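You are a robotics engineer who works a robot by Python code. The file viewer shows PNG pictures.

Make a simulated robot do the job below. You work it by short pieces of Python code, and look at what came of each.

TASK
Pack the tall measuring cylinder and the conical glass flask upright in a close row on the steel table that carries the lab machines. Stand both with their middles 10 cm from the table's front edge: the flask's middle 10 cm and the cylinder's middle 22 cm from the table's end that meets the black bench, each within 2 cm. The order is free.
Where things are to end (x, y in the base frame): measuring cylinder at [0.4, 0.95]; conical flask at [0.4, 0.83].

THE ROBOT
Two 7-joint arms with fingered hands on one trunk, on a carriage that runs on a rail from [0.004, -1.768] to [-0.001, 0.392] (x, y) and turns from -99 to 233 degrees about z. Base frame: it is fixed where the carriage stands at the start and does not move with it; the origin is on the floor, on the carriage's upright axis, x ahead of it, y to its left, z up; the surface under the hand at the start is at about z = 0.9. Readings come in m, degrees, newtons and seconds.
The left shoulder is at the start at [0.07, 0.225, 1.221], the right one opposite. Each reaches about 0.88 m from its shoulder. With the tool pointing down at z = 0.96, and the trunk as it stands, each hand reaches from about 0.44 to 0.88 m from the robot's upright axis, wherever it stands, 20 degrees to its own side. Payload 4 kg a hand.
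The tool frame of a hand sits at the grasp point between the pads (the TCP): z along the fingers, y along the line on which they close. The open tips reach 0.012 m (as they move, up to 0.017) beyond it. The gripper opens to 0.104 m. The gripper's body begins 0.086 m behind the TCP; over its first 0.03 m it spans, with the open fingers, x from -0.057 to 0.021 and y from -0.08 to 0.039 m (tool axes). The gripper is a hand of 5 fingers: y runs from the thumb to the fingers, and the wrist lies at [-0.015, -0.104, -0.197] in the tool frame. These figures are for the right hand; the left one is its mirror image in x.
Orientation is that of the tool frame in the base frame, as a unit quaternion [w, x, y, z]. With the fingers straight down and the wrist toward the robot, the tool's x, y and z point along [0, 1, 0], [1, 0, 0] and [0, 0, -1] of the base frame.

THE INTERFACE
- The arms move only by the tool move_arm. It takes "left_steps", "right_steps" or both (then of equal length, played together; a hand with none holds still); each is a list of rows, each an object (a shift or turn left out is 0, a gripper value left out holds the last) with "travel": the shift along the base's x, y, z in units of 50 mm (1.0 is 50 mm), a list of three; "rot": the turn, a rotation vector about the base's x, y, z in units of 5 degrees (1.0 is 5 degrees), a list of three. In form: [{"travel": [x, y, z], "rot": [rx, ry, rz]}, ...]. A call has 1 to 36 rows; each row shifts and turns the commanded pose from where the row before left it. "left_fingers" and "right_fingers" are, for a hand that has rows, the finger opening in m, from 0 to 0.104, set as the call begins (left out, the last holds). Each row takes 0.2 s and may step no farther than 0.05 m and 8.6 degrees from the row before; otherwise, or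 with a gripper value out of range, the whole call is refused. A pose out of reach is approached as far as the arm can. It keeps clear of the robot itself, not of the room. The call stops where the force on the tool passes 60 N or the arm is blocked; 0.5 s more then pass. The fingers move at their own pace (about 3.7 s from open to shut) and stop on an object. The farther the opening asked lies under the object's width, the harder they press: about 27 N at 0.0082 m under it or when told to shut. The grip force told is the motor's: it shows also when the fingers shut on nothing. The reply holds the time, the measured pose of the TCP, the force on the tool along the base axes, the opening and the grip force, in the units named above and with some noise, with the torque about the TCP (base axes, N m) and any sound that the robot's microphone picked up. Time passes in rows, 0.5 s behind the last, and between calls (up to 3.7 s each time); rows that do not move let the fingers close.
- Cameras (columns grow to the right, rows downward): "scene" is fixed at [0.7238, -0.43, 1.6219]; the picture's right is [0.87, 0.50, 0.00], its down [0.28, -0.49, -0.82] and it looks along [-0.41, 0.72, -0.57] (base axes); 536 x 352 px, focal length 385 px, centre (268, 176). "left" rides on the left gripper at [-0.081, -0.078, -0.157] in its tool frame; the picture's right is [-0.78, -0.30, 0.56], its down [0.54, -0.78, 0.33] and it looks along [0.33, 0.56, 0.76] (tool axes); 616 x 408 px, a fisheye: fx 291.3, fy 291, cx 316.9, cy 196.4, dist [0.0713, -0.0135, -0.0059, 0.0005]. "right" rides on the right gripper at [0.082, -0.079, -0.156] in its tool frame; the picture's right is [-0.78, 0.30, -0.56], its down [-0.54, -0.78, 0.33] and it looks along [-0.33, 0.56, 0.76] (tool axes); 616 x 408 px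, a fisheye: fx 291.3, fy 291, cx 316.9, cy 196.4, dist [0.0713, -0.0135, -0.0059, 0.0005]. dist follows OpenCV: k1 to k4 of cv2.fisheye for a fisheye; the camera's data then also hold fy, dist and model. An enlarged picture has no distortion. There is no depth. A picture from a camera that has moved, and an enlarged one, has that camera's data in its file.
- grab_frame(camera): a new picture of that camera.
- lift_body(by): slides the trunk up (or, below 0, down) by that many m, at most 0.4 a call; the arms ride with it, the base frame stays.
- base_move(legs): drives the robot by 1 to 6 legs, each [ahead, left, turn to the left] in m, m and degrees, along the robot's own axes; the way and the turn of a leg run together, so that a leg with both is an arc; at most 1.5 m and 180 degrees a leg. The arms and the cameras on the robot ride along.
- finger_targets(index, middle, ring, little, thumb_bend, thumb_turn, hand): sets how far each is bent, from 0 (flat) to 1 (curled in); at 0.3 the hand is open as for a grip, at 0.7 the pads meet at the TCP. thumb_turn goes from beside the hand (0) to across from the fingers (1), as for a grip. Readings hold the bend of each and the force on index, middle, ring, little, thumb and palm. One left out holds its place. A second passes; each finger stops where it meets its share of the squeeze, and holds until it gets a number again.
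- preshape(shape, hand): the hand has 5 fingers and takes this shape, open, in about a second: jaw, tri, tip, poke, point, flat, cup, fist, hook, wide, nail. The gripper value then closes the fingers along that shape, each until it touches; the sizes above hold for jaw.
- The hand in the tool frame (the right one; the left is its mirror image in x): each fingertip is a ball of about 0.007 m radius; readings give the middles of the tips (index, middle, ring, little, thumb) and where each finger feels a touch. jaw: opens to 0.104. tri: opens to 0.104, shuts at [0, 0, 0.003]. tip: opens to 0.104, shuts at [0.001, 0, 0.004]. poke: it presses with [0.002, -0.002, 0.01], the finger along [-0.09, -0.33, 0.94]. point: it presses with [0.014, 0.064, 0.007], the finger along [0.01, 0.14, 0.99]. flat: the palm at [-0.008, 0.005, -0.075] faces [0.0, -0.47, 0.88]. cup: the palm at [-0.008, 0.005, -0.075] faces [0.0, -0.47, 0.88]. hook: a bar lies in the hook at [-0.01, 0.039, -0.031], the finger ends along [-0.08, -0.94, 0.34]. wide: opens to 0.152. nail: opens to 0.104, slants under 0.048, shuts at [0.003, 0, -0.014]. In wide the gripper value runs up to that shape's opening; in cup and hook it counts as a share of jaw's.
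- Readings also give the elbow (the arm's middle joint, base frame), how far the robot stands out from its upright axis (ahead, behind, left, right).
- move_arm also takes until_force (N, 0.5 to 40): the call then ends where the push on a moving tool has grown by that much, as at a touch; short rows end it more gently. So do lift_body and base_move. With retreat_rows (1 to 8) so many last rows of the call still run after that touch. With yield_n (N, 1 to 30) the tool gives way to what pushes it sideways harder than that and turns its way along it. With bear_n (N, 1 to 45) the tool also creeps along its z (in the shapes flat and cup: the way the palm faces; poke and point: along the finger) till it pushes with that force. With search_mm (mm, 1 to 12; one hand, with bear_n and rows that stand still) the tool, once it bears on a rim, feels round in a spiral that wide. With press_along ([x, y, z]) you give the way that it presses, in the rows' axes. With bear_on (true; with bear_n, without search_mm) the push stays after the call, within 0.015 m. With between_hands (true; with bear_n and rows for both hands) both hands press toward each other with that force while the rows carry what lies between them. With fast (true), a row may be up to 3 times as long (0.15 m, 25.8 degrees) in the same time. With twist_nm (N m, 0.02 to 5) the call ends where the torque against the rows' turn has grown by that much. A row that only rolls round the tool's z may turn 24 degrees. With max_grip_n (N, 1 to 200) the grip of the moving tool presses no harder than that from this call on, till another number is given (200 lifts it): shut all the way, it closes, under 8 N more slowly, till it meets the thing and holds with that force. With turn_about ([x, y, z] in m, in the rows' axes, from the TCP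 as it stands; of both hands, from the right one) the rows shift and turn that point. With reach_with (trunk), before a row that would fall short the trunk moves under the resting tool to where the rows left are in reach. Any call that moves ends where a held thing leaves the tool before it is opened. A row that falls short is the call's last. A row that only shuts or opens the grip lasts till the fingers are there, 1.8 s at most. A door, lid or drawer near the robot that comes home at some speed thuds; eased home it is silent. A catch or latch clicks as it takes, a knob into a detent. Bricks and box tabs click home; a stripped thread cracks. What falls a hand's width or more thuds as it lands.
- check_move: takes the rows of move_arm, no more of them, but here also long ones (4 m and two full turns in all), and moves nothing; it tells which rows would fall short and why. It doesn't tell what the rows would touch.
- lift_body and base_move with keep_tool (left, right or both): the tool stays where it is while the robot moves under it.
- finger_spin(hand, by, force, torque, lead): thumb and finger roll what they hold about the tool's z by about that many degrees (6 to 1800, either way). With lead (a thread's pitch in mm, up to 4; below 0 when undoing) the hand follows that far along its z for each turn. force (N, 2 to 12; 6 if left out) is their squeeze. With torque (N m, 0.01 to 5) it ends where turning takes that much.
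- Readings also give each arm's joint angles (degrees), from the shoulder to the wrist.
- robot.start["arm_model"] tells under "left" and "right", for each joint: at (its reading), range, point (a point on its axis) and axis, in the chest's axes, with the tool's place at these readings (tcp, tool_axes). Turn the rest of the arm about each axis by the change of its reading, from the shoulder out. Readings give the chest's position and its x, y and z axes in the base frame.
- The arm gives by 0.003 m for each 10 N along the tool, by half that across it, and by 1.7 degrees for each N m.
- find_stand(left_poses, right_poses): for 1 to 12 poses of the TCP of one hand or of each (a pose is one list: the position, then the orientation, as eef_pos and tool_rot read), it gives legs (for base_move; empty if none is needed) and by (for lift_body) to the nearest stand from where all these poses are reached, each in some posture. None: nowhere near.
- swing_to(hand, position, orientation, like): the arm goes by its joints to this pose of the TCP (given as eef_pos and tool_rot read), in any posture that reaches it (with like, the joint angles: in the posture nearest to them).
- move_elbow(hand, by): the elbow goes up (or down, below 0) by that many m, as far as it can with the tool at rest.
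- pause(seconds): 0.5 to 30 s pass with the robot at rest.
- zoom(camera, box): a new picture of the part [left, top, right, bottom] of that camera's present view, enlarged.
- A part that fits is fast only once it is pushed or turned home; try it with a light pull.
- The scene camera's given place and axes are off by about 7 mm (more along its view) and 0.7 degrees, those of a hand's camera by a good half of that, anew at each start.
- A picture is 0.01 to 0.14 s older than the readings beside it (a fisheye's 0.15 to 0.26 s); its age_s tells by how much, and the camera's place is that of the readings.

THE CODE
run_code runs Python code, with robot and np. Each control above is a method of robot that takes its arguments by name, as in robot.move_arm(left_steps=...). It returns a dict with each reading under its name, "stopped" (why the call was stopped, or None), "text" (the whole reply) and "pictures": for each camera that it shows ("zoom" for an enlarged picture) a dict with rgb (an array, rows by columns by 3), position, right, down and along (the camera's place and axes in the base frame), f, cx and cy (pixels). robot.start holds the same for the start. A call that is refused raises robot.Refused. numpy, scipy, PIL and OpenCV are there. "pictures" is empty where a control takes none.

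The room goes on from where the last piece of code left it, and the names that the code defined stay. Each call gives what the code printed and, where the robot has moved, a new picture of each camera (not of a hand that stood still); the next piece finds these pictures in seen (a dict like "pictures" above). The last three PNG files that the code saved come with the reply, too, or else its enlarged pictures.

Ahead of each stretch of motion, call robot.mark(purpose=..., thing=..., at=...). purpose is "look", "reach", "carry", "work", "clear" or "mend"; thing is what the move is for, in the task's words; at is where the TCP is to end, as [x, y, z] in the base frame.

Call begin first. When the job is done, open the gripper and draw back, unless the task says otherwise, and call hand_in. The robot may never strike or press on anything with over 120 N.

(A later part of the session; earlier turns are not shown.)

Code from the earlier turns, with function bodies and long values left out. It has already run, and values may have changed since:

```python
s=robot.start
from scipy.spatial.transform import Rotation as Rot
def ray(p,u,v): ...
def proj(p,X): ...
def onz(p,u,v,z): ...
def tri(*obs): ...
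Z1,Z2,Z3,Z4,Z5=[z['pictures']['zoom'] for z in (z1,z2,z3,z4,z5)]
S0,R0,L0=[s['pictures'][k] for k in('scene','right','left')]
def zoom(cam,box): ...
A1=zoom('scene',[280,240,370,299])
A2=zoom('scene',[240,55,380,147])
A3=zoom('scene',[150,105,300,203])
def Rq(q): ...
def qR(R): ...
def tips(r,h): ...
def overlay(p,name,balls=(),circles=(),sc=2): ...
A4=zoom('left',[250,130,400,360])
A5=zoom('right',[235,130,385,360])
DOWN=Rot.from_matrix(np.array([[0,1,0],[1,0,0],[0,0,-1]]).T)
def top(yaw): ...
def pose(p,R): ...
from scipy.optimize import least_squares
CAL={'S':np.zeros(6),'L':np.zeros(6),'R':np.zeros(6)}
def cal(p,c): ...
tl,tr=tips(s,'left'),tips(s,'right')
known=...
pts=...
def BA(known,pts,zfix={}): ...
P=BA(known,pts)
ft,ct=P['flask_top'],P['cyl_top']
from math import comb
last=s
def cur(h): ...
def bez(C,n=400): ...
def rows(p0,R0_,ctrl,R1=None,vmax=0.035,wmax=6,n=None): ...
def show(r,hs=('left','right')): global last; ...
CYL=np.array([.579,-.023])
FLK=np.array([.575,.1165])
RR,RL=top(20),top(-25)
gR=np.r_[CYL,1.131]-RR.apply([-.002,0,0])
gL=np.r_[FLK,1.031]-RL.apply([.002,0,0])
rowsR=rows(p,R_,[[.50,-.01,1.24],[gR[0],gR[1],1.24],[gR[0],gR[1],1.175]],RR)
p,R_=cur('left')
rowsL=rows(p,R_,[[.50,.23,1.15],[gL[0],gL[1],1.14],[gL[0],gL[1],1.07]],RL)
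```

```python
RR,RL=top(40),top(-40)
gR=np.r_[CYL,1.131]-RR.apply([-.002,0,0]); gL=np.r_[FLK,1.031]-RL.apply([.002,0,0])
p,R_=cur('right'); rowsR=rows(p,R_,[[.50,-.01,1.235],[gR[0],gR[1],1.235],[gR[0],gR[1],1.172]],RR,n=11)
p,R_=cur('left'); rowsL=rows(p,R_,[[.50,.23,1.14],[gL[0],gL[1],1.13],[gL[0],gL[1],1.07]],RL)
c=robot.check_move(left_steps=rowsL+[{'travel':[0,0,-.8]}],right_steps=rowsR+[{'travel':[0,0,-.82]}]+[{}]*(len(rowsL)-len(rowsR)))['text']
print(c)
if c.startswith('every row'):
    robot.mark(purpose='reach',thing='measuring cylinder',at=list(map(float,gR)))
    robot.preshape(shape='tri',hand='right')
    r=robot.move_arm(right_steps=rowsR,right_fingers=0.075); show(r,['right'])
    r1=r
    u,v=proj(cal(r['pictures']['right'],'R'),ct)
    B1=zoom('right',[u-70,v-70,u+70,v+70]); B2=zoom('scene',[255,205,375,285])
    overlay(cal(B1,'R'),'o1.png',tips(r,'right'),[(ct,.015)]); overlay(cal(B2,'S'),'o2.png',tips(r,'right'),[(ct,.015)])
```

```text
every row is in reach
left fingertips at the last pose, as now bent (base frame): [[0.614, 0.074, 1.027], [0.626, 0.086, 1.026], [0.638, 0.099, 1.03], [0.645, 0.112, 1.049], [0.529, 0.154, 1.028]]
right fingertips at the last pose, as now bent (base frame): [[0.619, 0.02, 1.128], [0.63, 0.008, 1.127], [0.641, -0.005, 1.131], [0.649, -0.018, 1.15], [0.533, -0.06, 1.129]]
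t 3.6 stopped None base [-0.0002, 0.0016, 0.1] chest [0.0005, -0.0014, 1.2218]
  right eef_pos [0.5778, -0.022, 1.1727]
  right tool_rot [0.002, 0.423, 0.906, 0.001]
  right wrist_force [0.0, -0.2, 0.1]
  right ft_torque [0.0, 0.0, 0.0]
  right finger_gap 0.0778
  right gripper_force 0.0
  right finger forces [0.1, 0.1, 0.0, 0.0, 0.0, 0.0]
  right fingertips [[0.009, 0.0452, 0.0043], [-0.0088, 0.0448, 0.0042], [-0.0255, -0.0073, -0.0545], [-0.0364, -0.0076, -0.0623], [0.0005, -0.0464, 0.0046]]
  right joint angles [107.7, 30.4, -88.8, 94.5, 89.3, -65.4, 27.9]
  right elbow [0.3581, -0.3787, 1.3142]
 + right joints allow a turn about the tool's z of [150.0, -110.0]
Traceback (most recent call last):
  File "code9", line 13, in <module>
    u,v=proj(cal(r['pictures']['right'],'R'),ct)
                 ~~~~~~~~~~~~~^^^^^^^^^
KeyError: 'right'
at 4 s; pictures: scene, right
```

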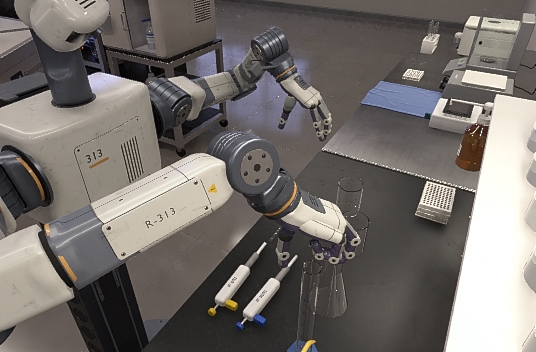

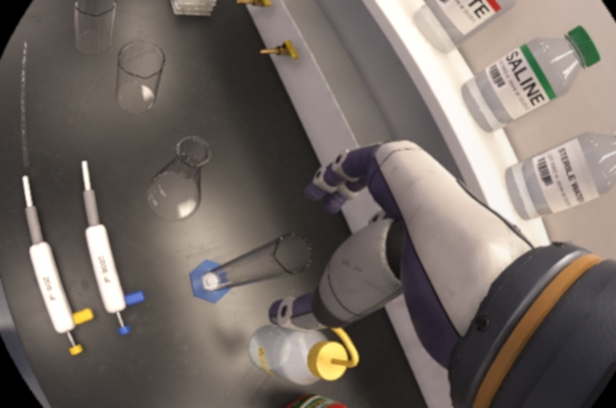

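```python
R1p=seen['right']
u,v=proj(cal(R1p,'R'),ct)
B1=zoom('right',[u-110,v-110,u+80,v+80]); B2=zoom('scene',[255,205,375,285])
overlay(cal(B1,'R'),'o1.png',tips(last,'right'),[(ct,.015),(ft,.0185)]); overlay(cal(B2,'S'),'o2.png',tips(last,'right'),[(ct,.015)])
```

```text
at 4 s; pictures: o1.png, o2.png
```

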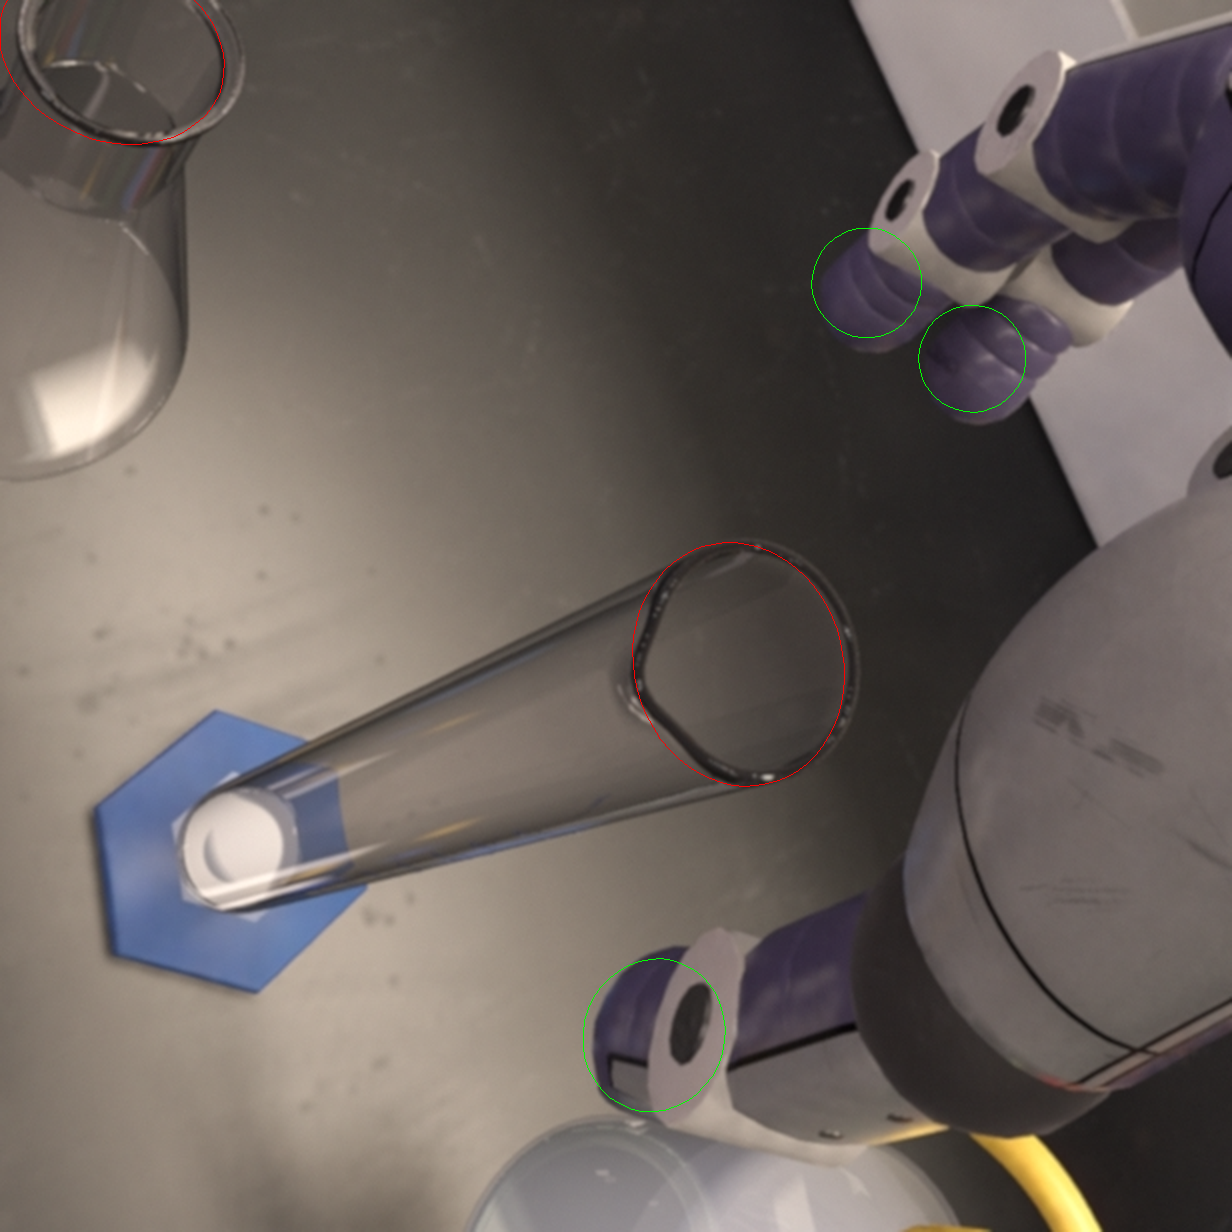

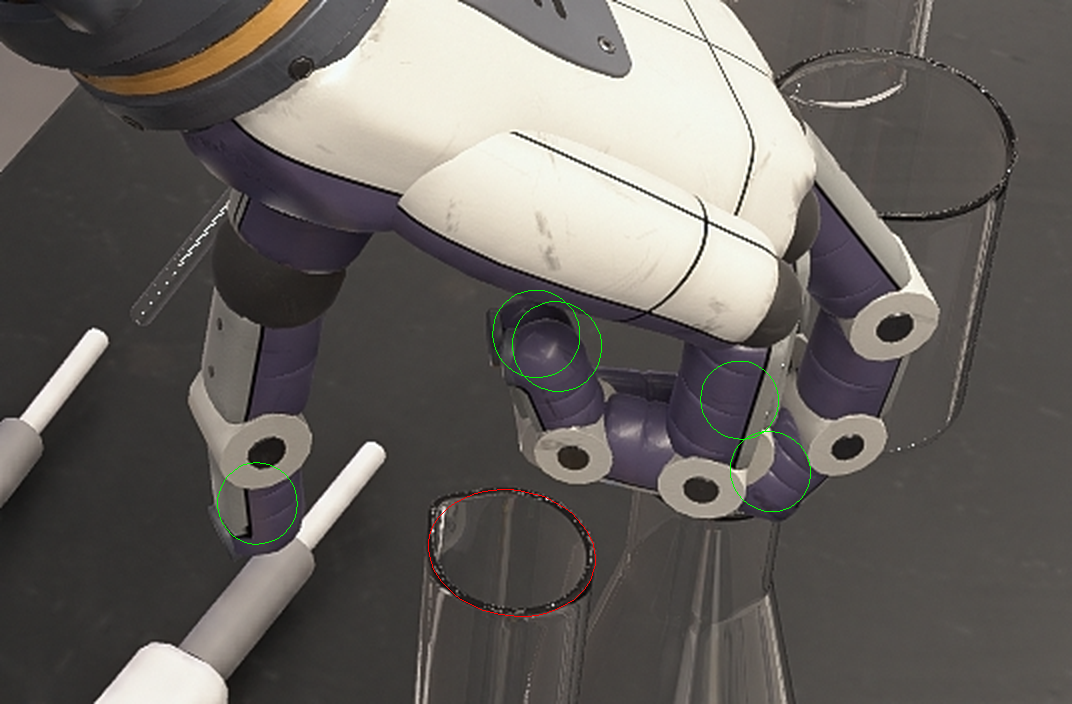

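```python
t1=tips(last,'right')
known+=[('R',B1,436,146,t1[0]),('R',B1,490,184,t1[1]),('R',B1,331,513,t1[4]),('S',B2,129,256,t1[4]),('S',B2,386,239,t1[1])]
pts['cyl_top'].append(('R',B1,376,331)); pts['flask_top'].append(('R',B1,66,23))
pts['cyl_bot'].append(('R',B1,117,425))
P=BA(known,pts)
```

```text
S [-0.1775  0.3176 -0.2904] [0.0023 0.0018 0.0064]
L [ 0.0894 -0.1572 -0.0623] [-0.0012  0.0012 -0.0012]
R [-0.0198  0.1401  0.1968] [ 0.0041  0.0021 -0.0028]
flask_top [0.576  0.1171 1.0448] [0.0005, 0.0007, 0.0002, 0.0012]
flask_bot [0.5745 0.1167 0.902 ] [0.001, 0.0022, 0.0018]
cyl_top [ 0.5799 -0.0229  1.1499] [0.0004, 0.0002, 0.0005, 0.0005]
cyl_bot [ 0.5804 -0.0231  0.9053] [0.0015, 0.0009, 0.0015]
corner [0.3014 0.7291 0.9004] [0.0006, 0.0006]
piptip [0.4581 0.193  0.9144] [0.0012, 0.0007, 0.0009]
pipbtn [ 0.4419 -0.0378  0.9132] [0.0005, 0.0002, 0.0006]
ybtn [ 0.3725 -0.0379  0.9124] [0.0004, 0.0005, 0.0002]
bluetab [ 0.4711 -0.0048  0.9133] [0.0001, 0.0009, 0.0008]
b1 [0.4987 0.4409 0.9938] [0.0015, 0.0009, 0.0009]
b2 [0.5583 0.3013 0.9959] [0.0008, 0.0009, 0.0009]
cost 18.386297580221125
at 4 s; pictures: none, as the robot has not moved
```

```python
ct=np.array([.580,-.023,1.150]); ft=np.array([.576,.117,1.045])
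gR=np.array([.580,-.023,1.133])
robot.mark(purpose='reach',thing='measuring cylinder',at=list(map(float,gR)))
p,R_=cur('right')
r=robot.move_arm(right_steps=rows(p,R_,[gR],n=4)); show(r,['right'])
if r['stopped'] is None and np.linalg.norm(np.array(r['right_eef_pos'])-gR)<.003 and np.linalg.norm(r['right_wrist_force'])<1.5:
    r=robot.move_arm(right_steps=[{}],right_fingers=0.0,max_grip_n=12); show(r,['right'])
B3=zoom('scene',[255,225,375,305]); B4=zoom('right',[190,150,400,340])
```

```text
t 4.8 stopped None base [-0.0002, 0.0016, 0.1] chest [0.0006, -0.0014, 1.2215]
  right eef_pos [0.5793, -0.0228, 1.1313]
  right tool_rot [0.003, 0.423, 0.906, 0.0]
  right wrist_force [0.0, -0.4, 0.4]
  right ft_torque [0.01, -0.01, -0.01]
  right finger_gap 0.0778
  right gripper_force 0.0
  right finger forces [0.0, 0.0, 0.0, 0.0, 0.0, 0.0]
  right fingertips [[0.009, 0.0452, 0.0043], [-0.0088, 0.0448, 0.0042], [-0.0255, -0.0073, -0.0545], [-0.0364, -0.0076, -0.0623], [0.0005, -0.0464, 0.0046]]
  right joint angles [104.9, 31.3, -91.6, 97.0, 85.6, -61.5, 29.9]
  right elbow [0.3629, -0.3836, 1.2939]
 + right joints allow a turn about the tool's z of [160.0, -110.0]
t 7.6 stopped None base [-0.0002, 0.0016, 0.1] chest [0.0006, -0.0014, 1.2215]
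  right eef_pos [0.5793, -0.0227, 1.1311]
  right tool_rot [0.002, 0.423, 0.906, 0.001]
  right wrist_force [0.3, 0.8, -0.7]
  right ft_torque [0.02, 0.02, 0.0]
  right finger_gap 0.022
  right gripper_force 11.6
  right finger forces [6.6, 6.8, 0.1, 0.0, 12.4, 0.0]
  right fingertips [[0.0082, 0.0171, 0.0037], [-0.0092, 0.0159, 0.0038], [-0.0247, -0.0073, -0.061], [-0.0358, -0.0074, -0.0676], [-0.0002, -0.0211, 0.0032]]
  right joint angles [104.9, 31.3, -91.6, 97.0, 85.6, -61.5, 29.9]
  right elbow [0.3629, -0.3836, 1.2939]
 + left_mean force [0.01, -0.11, -0.05]
 + right_mean force [0.05, 0.14, -0.02]
 + right_touch [[0.0069, 0.012, 0.0039], [-0.0063, 0.0121, 0.0035], None, None, [-0.0004, -0.016, 0.003]]
 + right joints allow a turn about the tool's z of [160.0, -110.0]
at 8 s; pictures: scene, right, 027_zoom.png, 028_zoom.png
```

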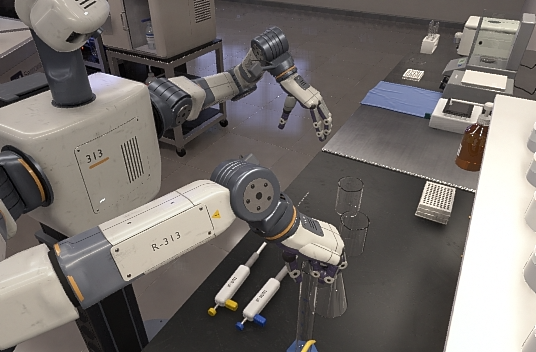

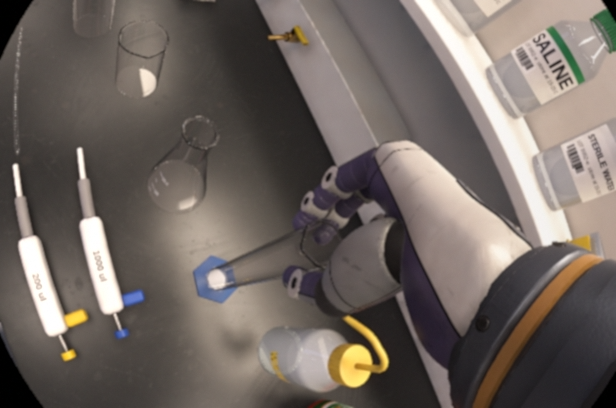

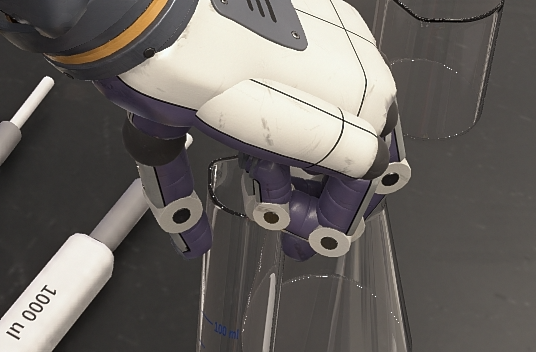

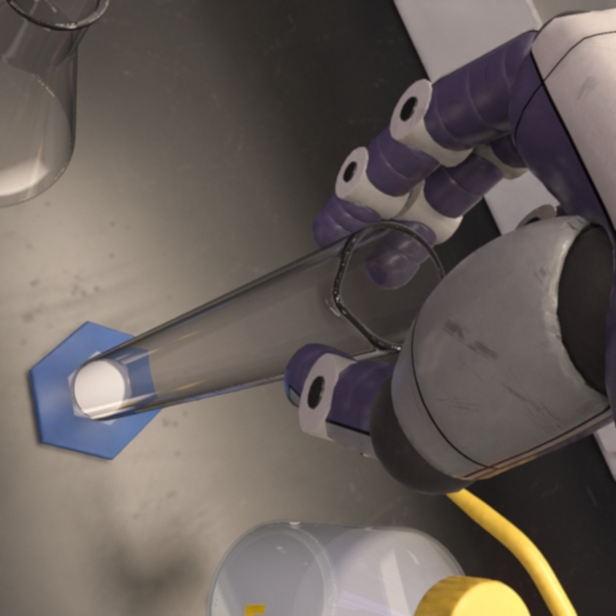

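```python
rGripR=last
gL=np.array([.576,.117,1.029])
robot.mark(purpose='reach',thing='conical flask',at=list(map(float,gL)))
r=robot.preshape(shape='tri',hand='left'); last=r
p,R_=cur('left'); rowsL=rows(p,R_,[[.50,.23,1.135],[gL[0],gL[1],1.125],[gL[0],gL[1],1.07]],RL)
r=robot.move_arm(left_steps=rowsL,left_fingers=0.075); show(r)
C1=zoom('left',[230,140,440,345]); C2=zoom('right',[110,20,310,220])
overlay(cal(C1,'L'),'o1.png',tips(last,'left'),[(ft,.019)]); overlay(cal(C2,'R'),'o2.png',tips(last,'left'),[(ft,.019)])
```

```text
t 12.1 stopped None base [-0.0002, 0.0016, 0.1] chest [0.0007, -0.0013, 1.2209]
  left eef_pos [0.5746, 0.1178, 1.0706]
  left tool_rot [0.001, 0.905, 0.425, 0.0]
  left wrist_force [0.4, 0.2, -0.1]
  left ft_torque [0.0, 0.01, 0.0]
  left finger_gap 0.0745
  left gripper_force 0.1
  left finger forces [0.1, 0.0, 0.0, 0.1, 0.0, 0.0]
  left fingertips [[-0.0094, 0.0446, 0.004], [0.0092, 0.0443, 0.0046], [0.0245, -0.0068, -0.0551], [0.0367, -0.0082, -0.0616], [0.0005, -0.0449, 0.003]]
  left joint angles [-58.2, 139.5, 55.7, 104.1, 97.6, -37.7, 21.4]
  left elbow [0.3058, 0.4332, 1.3534]
  right eef_pos [0.5794, -0.0225, 1.1312]
  right tool_rot [0.003, 0.423, 0.906, 0.0]
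  right wrist_force [0.3, 0.6, 0.5]
  right ft_torque [-0.02, -0.01, 0.03]
  right finger_gap 0.0212
  right gripper_force 12.3
  right finger forces [6.2, 5.7, 0.0, 0.1, 11.7, 0.1]
  right fingertips [[0.0082, 0.0171, 0.0037], [-0.0096, 0.0163, 0.0042], [-0.0246, -0.0038, -0.0658], [-0.0368, -0.0059, -0.0712], [-0.0002, -0.0211, 0.0032]]
  right joint angles [105.0, 31.2, -91.6, 97.0, 85.6, -61.6, 29.9]
  right elbow [0.3629, -0.3836, 1.2939]
 + right_touch [[0.0071, 0.0108, 0.0038], [-0.0072, 0.0117, 0.0038], None, None, [0.0001, -0.0162, 0.0027]]
 + left joints allow a turn about the tool's z of [50.0, -50.0]
at 12 s; pictures: scene, left, o1.png, o2.png
```

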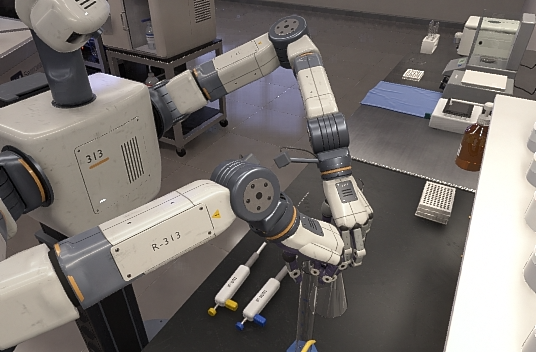

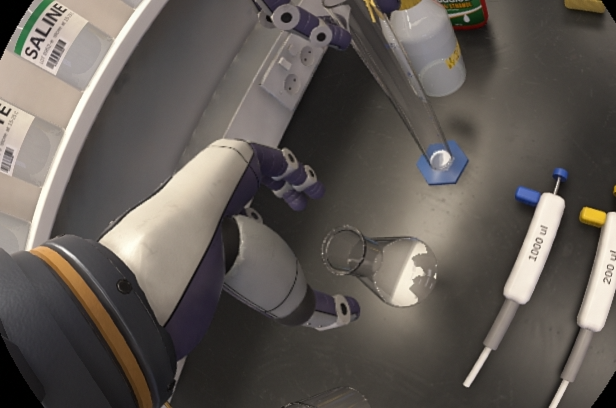

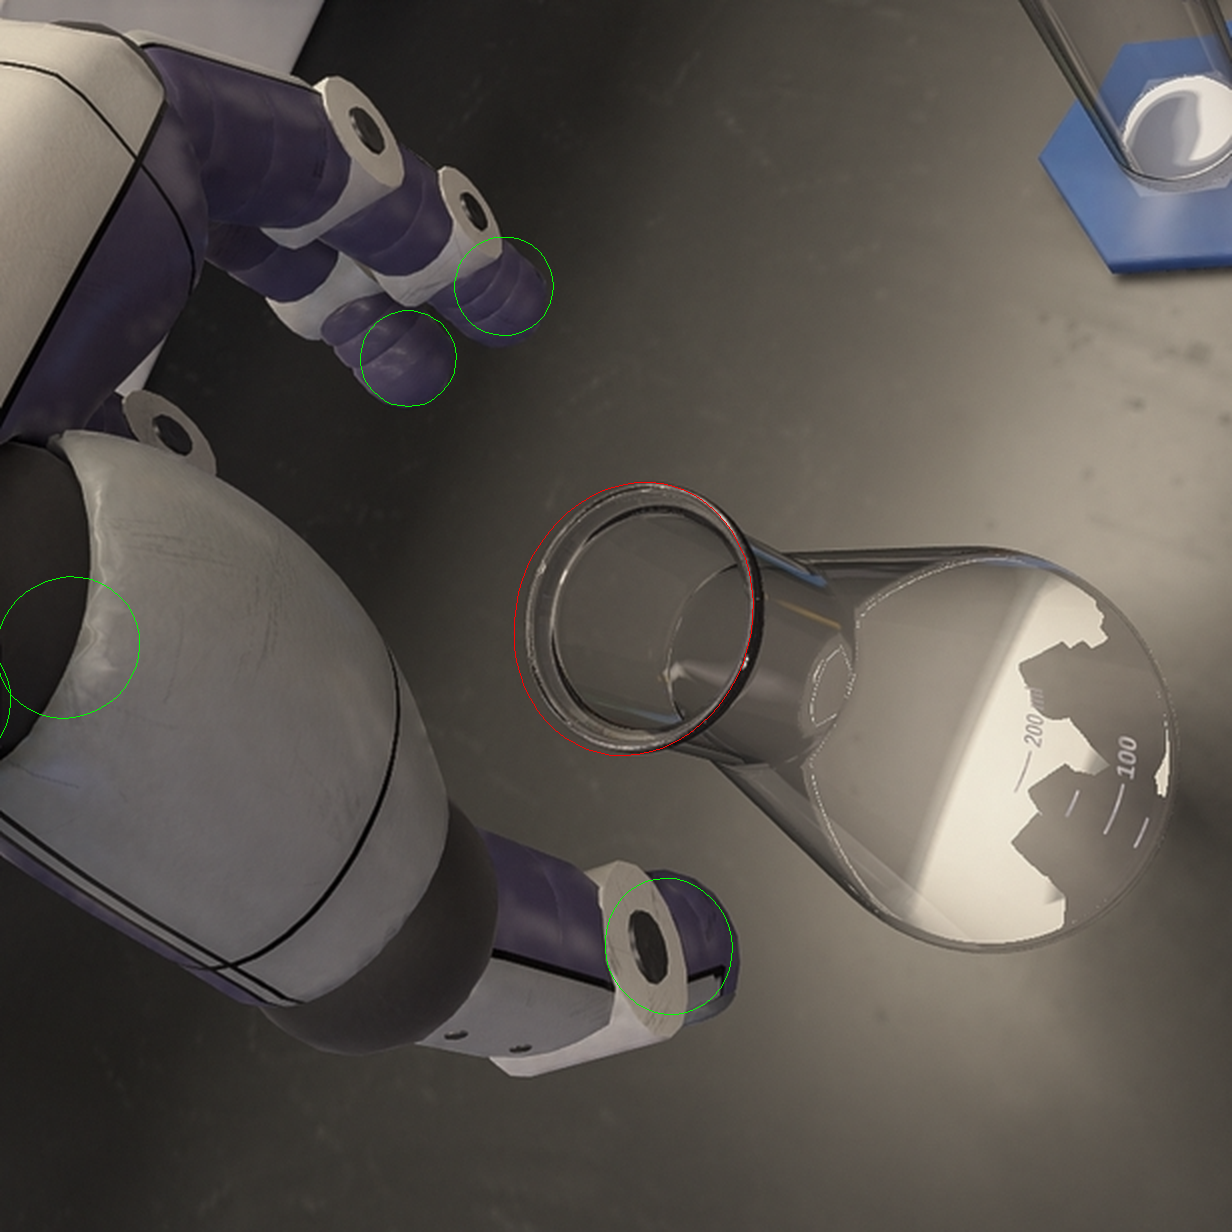

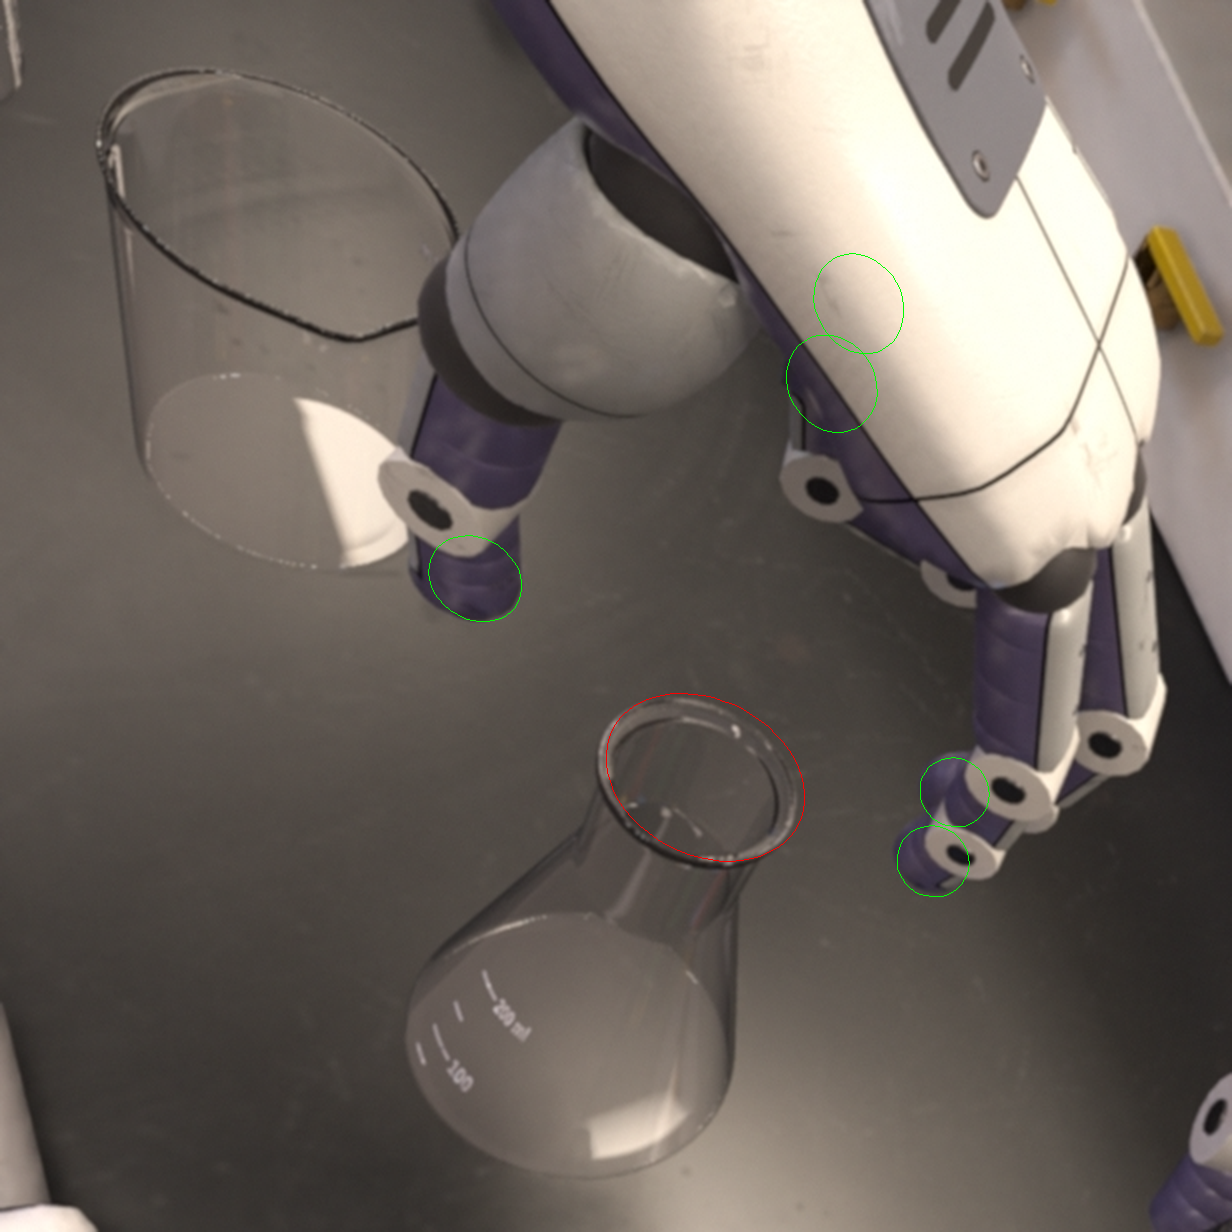

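```python
print(tri((cal(C1,'L'),322,309),(cal(C2,'R'),349,391)))
gL=np.array([.5745,.117,1.030])
robot.mark(purpose='reach',thing='conical flask',at=list(map(float,gL)))
p,R_=cur('left')
r=robot.move_arm(left_steps=rows(p,R_,[gL],n=4)); show(r,['left'])
if r['stopped'] is None and np.linalg.norm(np.array(r['left_eef_pos'])-gL)<.003 and np.linalg.norm(r['left_wrist_force'])<1.5:
    r=robot.move_arm(left_steps=[{}],left_fingers=0.0,max_grip_n=12); show(r)
C3=zoom('left',[230,140,440,345]); C4=zoom('right',[110,20,310,220])
```

```text
(array([0.5737, 0.1164, 1.0444]), [0.0001, 0.0001])
t 13.4 stopped None base [-0.0002, 0.0016, 0.1] chest [0.0008, -0.0014, 1.2209]
  left eef_pos [0.577, 0.1166, 1.029]
  left tool_rot [0.001, 0.905, 0.425, 0.0]
  left wrist_force [-0.3, 1.2, -0.7]
  left ft_torque [0.01, 0.03, 0.0]
  left finger_gap 0.0745
  left gripper_force 0.0
  left finger forces [0.1, 0.0, 0.0, 0.0, 0.0, 0.0]
  left fingertips [[-0.0094, 0.0446, 0.004], [0.0092, 0.0443, 0.0046], [0.0245, -0.0068, -0.0551], [0.0367, -0.0082, -0.0616], [0.0005, -0.0449, 0.003]]
  left joint angles [-61.5, 140.7, 52.7, 104.3, 91.8, -32.8, 25.4]
  left elbow [0.3159, 0.4286, 1.3409]
 + right_touch [[0.0076, 0.0109, 0.0035], [-0.007, 0.0128, 0.0038], None, None, [-0.0002, -0.0157, 0.0027]]
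 + left joints allow a turn about the tool's z of [50.0, -40.0]
t 16.1 stopped None base [-0.0002, 0.0016, 0.1] chest [0.0008, -0.0014, 1.2209]
  left eef_pos [0.577, 0.1166, 1.0292]
  left tool_rot [0.001, 0.905, 0.425, 0.0]
  left wrist_force [0.6, 0.4, -0.7]
  left ft_torque [-0.01, 0.01, 0.01]
  left finger_gap 0.0291
  left gripper_force 9.7
  left finger forces [3.9, 4.6, 0.0, 0.0, 8.4, 0.1]
  left fingertips [[-0.0094, 0.0198, 0.0041], [0.009, 0.0189, 0.0047], [0.0253, -0.0067, -0.061], [0.036, -0.0082, -0.0671], [0.0003, -0.0236, 0.0027]]
  left joint angles [-61.4, 140.7, 52.6, 104.3, 91.8, -32.8, 25.4]
  left elbow [0.3158, 0.4281, 1.3394]
  right eef_pos [0.5795, -0.0227, 1.1311]
  right tool_rot [0.002, 0.423, 0.906, 0.001]
  right wrist_force [0.6, 1.1, 0.8]
  right ft_torque [0.05, 0.0, 0.0]
  right finger_gap 0.0215
  right gripper_force 11.8
  right finger forces [6.2, 5.7, 0.1, 0.0, 11.4, 0.0]
  right fingertips [[0.0082, 0.0171, 0.0037], [-0.0096, 0.0163, 0.0042], [-0.0246, -0.0038, -0.0658], [-0.0368, -0.0059, -0.0712], [0.0005, -0.0214, 0.0031]]
  right joint angles [104.9, 31.3, -91.6, 97.0, 85.6, -61.5, 29.9]
  right elbow [0.3629, -0.3836, 1.2939]
 + left_mean force [-0.02, -0.11, 0.06]
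 + left_touch [[-0.0076, 0.0159, 0.0049], [0.0065, 0.0153, 0.0042], None, None, [-0.0004, -0.0191, 0.0021]]
 + right_mean force [0.19, 0.09, -0.13]
 + right_touch [[0.0067, 0.011, 0.0034], [-0.0069, 0.0119, 0.0036], None, None, [-0.0004, -0.0171, 0.0032]]
 + left joints allow a turn about the tool's z of [50.0, -40.0]
at 16 s; pictures: scene, left, 037_zoom.png, 038_zoom.png
```

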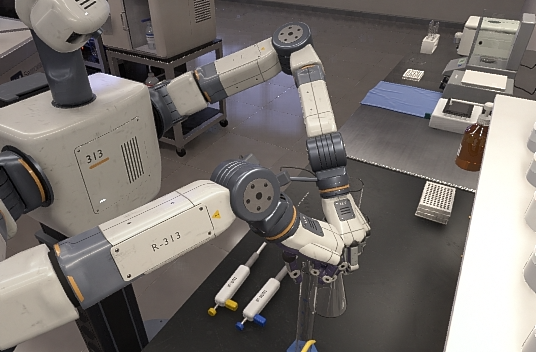

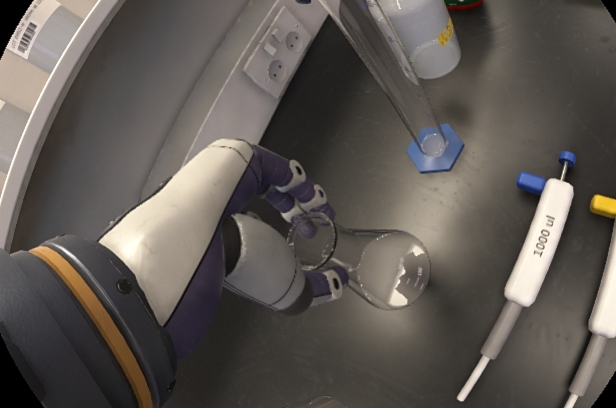

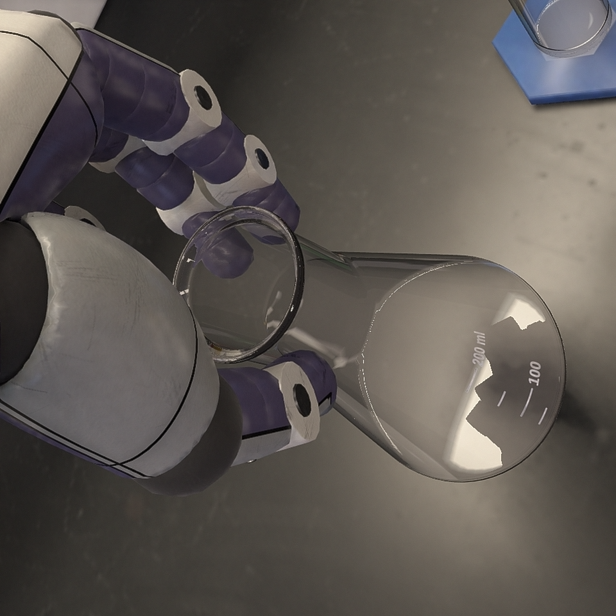

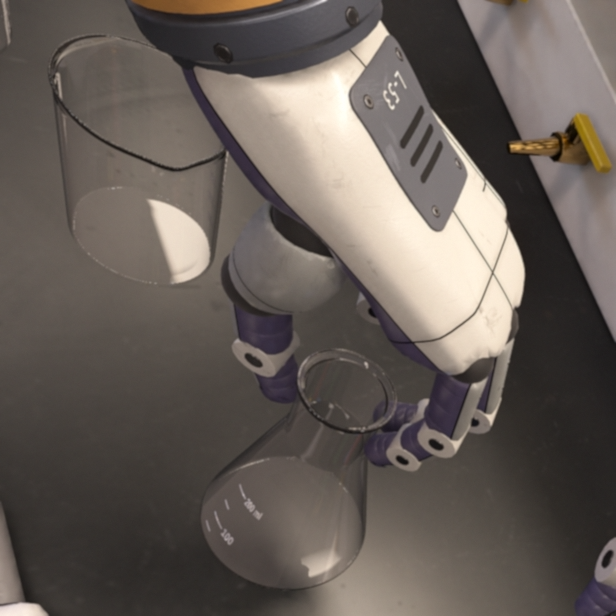

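```python
rGripL=last
print(robot.check_move(left_steps=[{'travel':[.02,0,-.5]}]*8)['text'])
print(robot.check_move(right_steps=[{'travel':[.55,0,0]}]*4+[{'travel':[0,0,-.5]}]*8)['text'])
print(robot.check_move(left_steps=[{'travel':[0,0,.5]}]*7,right_steps=[{'travel':[0,0,.5]}]*7)['text'])
print(last['trunk travel left (down, up)'],last['stands out'])
```

```text
left hand would fall short: row 4, 5, 6, 7, 8 (row 4: joint 1, 2 at its end (1 is at the shoulder); short by 0.012 m and 0.0 degrees; another posture of the arm reaches the last pose; with reach_with the robot looks for a place from which the rows are in reach)
left fingertips at the last pose, as now bent (base frame): [[0.593, 0.097, 0.825], [0.604, 0.112, 0.825], [0.595, 0.141, 0.89], [0.601, 0.15, 0.896], [0.565, 0.133, 0.826]]
every row is in reach
right fingertips at the last pose, as now bent (base frame): [[0.697, -0.006, 0.928], [0.709, -0.02, 0.928], [0.703, -0.045, 0.998], [0.71, -0.055, 1.003], [0.674, -0.037, 0.929]]
every row is in reach
left fingertips at the last pose, as now bent (base frame): [[0.585, 0.097, 1.2], [0.596, 0.112, 1.2], [0.587, 0.141, 1.265], [0.593, 0.15, 1.271], [0.557, 0.133, 1.201]]
right fingertips at the last pose, as now bent (base frame): [[0.587, -0.006, 1.303], [0.599, -0.02, 1.303], [0.593, -0.045, 1.373], [0.6, -0.055, 1.378], [0.564, -0.037, 1.304]]
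[-0.716, 0.224] [0.637, 0.228, 0.612, 1.989]
at 16 s; pictures: scene
```

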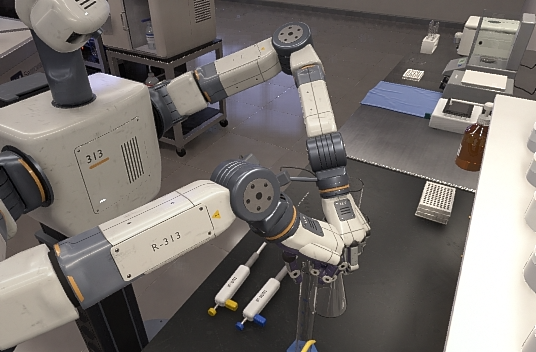

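```python
pL,RL_=cur('left'); pR,RR_=cur('right')
a=np.radians(18); upL=np.array([.595*np.cos(a),.595*np.sin(a),pL[2]+.145]); upR=pR+[0,0,.185]
liftL=rows(pL,RL_,[pL+[0,0,.08],pL+[0,0,.13],upL],top(-30),n=11)
liftR=rows(pR,RR_,[upR],n=11)
print(robot.check_move(left_steps=liftL+[{'travel':[0,0,-.32]}]*10,right_steps=liftR+[{}]*10)['text'])
e=np.array([.687,-.027,1.125])
print(robot.check_move(right_steps=liftR+rows(upR,RR_,[[e[0],e[1],1.29],e],n=14))['text'])
```

```text
every row is in reach
left fingertips at the last pose, as now bent (base frame): [[0.578, 0.167, 1.01], [0.586, 0.183, 1.01], [0.571, 0.209, 1.075], [0.576, 0.219, 1.081], [0.544, 0.197, 1.011]]
right fingertips at the last pose, as now bent (base frame): [[0.587, -0.006, 1.313], [0.599, -0.02, 1.313], [0.593, -0.045, 1.383], [0.6, -0.055, 1.388], [0.564, -0.037, 1.314]]
every row is in reach
right fingertips at the last pose, as now bent (base frame): [[0.694, -0.01, 1.122], [0.707, -0.025, 1.122], [0.701, -0.049, 1.192], [0.707, -0.059, 1.197], [0.671, -0.041, 1.123]]
at 16 s; pictures: scene
```

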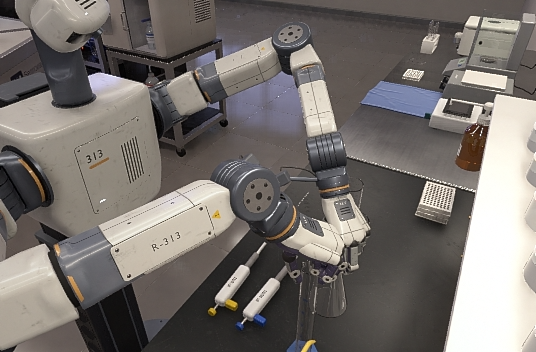

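```python
robot.mark(purpose='carry',thing='conical flask and measuring cylinder',at=[0.4,0.83,1.03])
r=robot.move_arm(left_steps=liftL,right_steps=liftR); show(r)
print(r['stands out'])
def held(h,rg,pts_):
    p0=np.array(rg[h+'_eef_pos']);R0_=Rq(rg[h+'_tool_rot']);p,R_=cur(h)
    return [(p+R_.apply(R0_.inv().apply(np.array(X)-p0)),rr) for X,rr in pts_]
FL=[([.574,.1165,1.0445],.019),([.574,.1165,.903],.041)]; CY=[([.579,-.0235,1.150],.015),([.579,-.0235,.903],.033)]
D1=zoom('left',[230,140,440,345]); D2=zoom('right',[190,150,400,340]); D3=zoom('scene',[220,110,440,320])
cs=held('left',rGripL,FL)+held('right',rGripR,CY)
overlay(cal(D1,'L'),'o1.png',circles=cs,sc=1); overlay(cal(D2,'R'),'o2.png',circles=cs,sc=1); overlay(cal(D3,'S'),'o3.png',circles=cs)
```

```text
t 18.8 stopped None base [-0.0002, 0.0016, 0.1] chest [0.0006, 0.0003, 1.2206]
  left eef_pos [0.5662, 0.1846, 1.1754]
  left tool_rot [-0.004, 0.868, 0.496, 0.001]
  left wrist_force [0.9, 0.0, -1.3]
  left ft_torque [0.01, -0.02, -0.03]
  left finger_gap 0.0267
  left gripper_force 12.1
  left finger forces [5.9, 6.0, 0.1, 0.0, 11.3, 0.0]
  left fingertips [[-0.0094, 0.0198, 0.0041], [0.009, 0.0189, 0.0047], [0.0252, -0.0043, -0.066], [0.0371, -0.0059, -0.0701], [-0.0006, -0.0237, 0.0044]]
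  left joint angles [-45.5, 131.9, 57.4, 103.3, 105.9, -51.9, 19.9]
  left elbow [0.2488, 0.4663, 1.3806]
  right eef_pos [0.5809, -0.0235, 1.3185]
  right tool_rot [0.002, 0.423, 0.906, 0.001]
  right wrist_force [-0.5, -0.2, -1.9]
  right ft_torque [0.01, 0.03, 0.02]
  right finger_gap 0.0216
  right gripper_force 12.1
  right finger forces [6.6, 6.4, 0.1, 0.0, 11.3, 0.1]
  right fingertips [[0.0082, 0.0171, 0.0037], [-0.0102, 0.0149, 0.0041], [-0.0246, -0.0038, -0.0658], [-0.0368, -0.0059, -0.0712], [0.0005, -0.0214, 0.0031]]
  right joint angles [119.4, 23.7, -82.5, 76.6, 101.3, -78.6, 18.3]
  right elbow [0.3496, -0.344, 1.3782]
 + left_touch [[-0.0069, 0.016, 0.0046], [0.0058, 0.0153, 0.0038], None, None, [0.0005, -0.019, 0.0042]]
 + right_touch [[0.0059, 0.0114, 0.0041], [-0.0061, 0.0109, 0.0045], None, None, [0.0, -0.0158, 0.0031]]
 + left joints allow a turn about the tool's z of [90.0, -80.0]
 + right joints allow a turn about the tool's z of [110.0, -80.0]
[0.638, 0.228, 0.612, 1.989]
at 19 s; pictures: scene, right, left, o1.png, o2.png, o3.png
```

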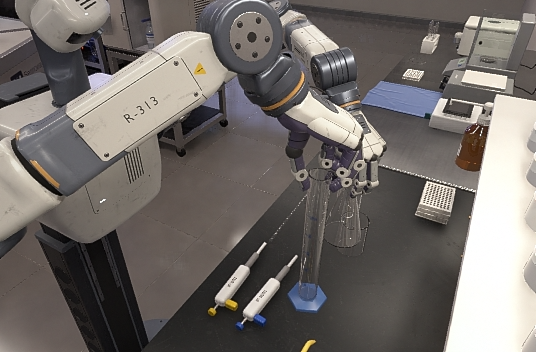

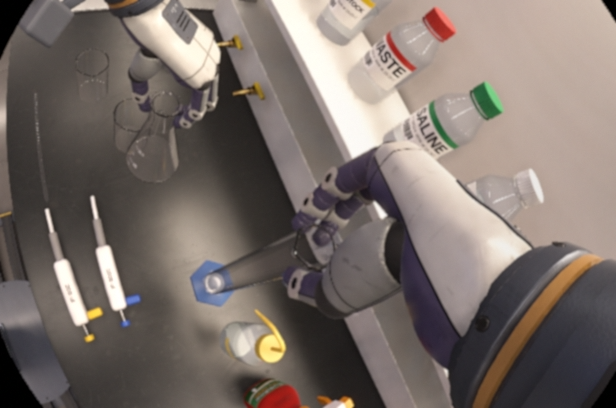

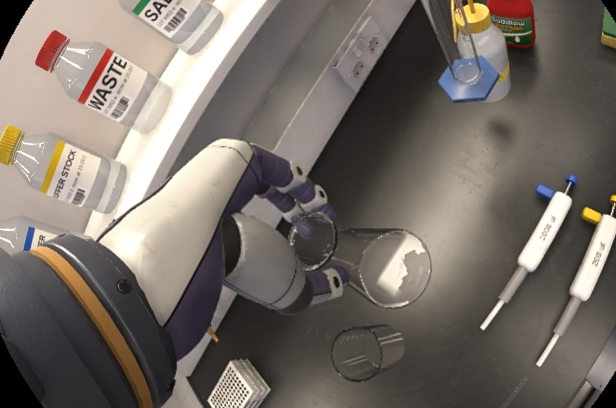

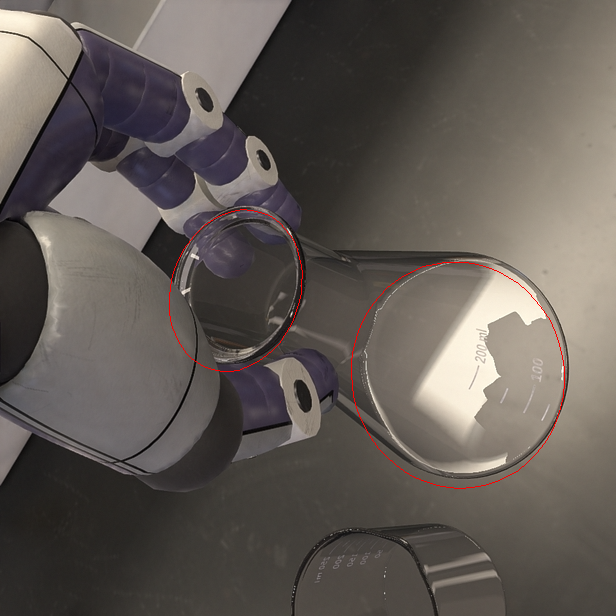

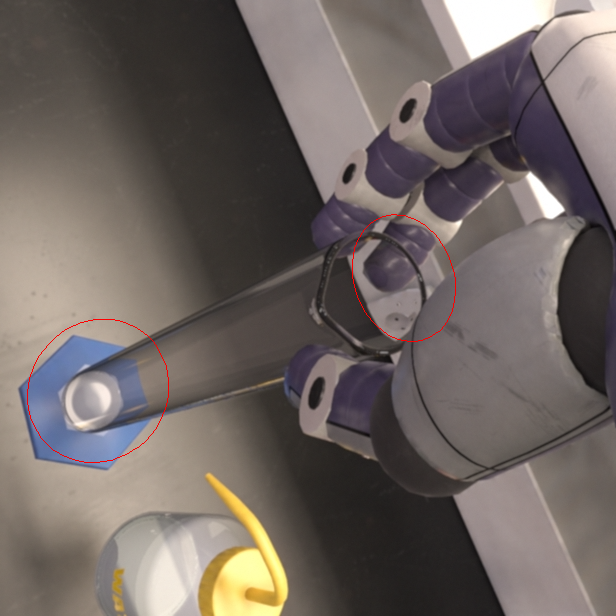

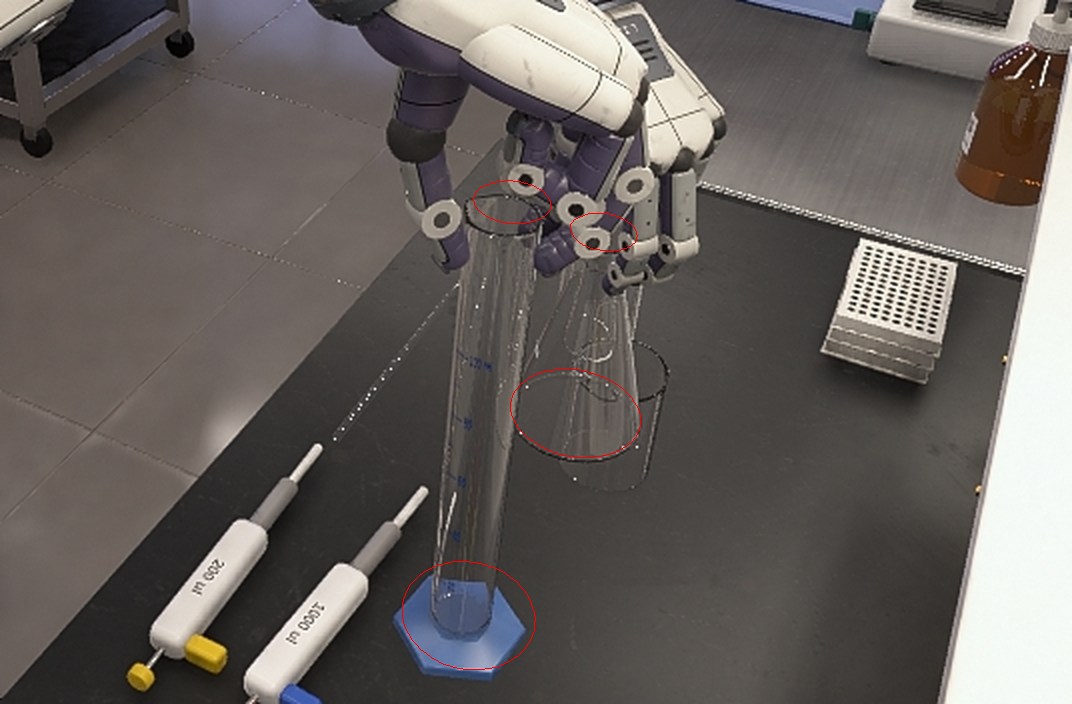

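```python
E1=zoom('scene',[275,145,365,205]); E2=zoom('left',[410,30,530,130]); E3=zoom('right',[270,200,370,300])
print('rim',tri((cal(D2,'R'),372,295),(cal(D3,'S'),252,107)),'pred',cs[2][0])
print('base',tri((cal(D2,'R'),90,402),(cal(D3,'S'),230,313),(cal(seen['left'],'L'),469,80)),'pred',cs[3][0])
```

```text
rim (array([ 0.5766, -0.0244,  1.3295]), [0.0014, 0.0014]) pred [ 0.5806 -0.0243  1.3374]
base (array([ 0.5764, -0.0274,  1.0809]), [0.0007, 0.0016, 0.0009]) pred [ 0.5806 -0.0243  1.0904]
at 19 s; pictures: 052_zoom.png, 053_zoom.png, 054_zoom.png
```

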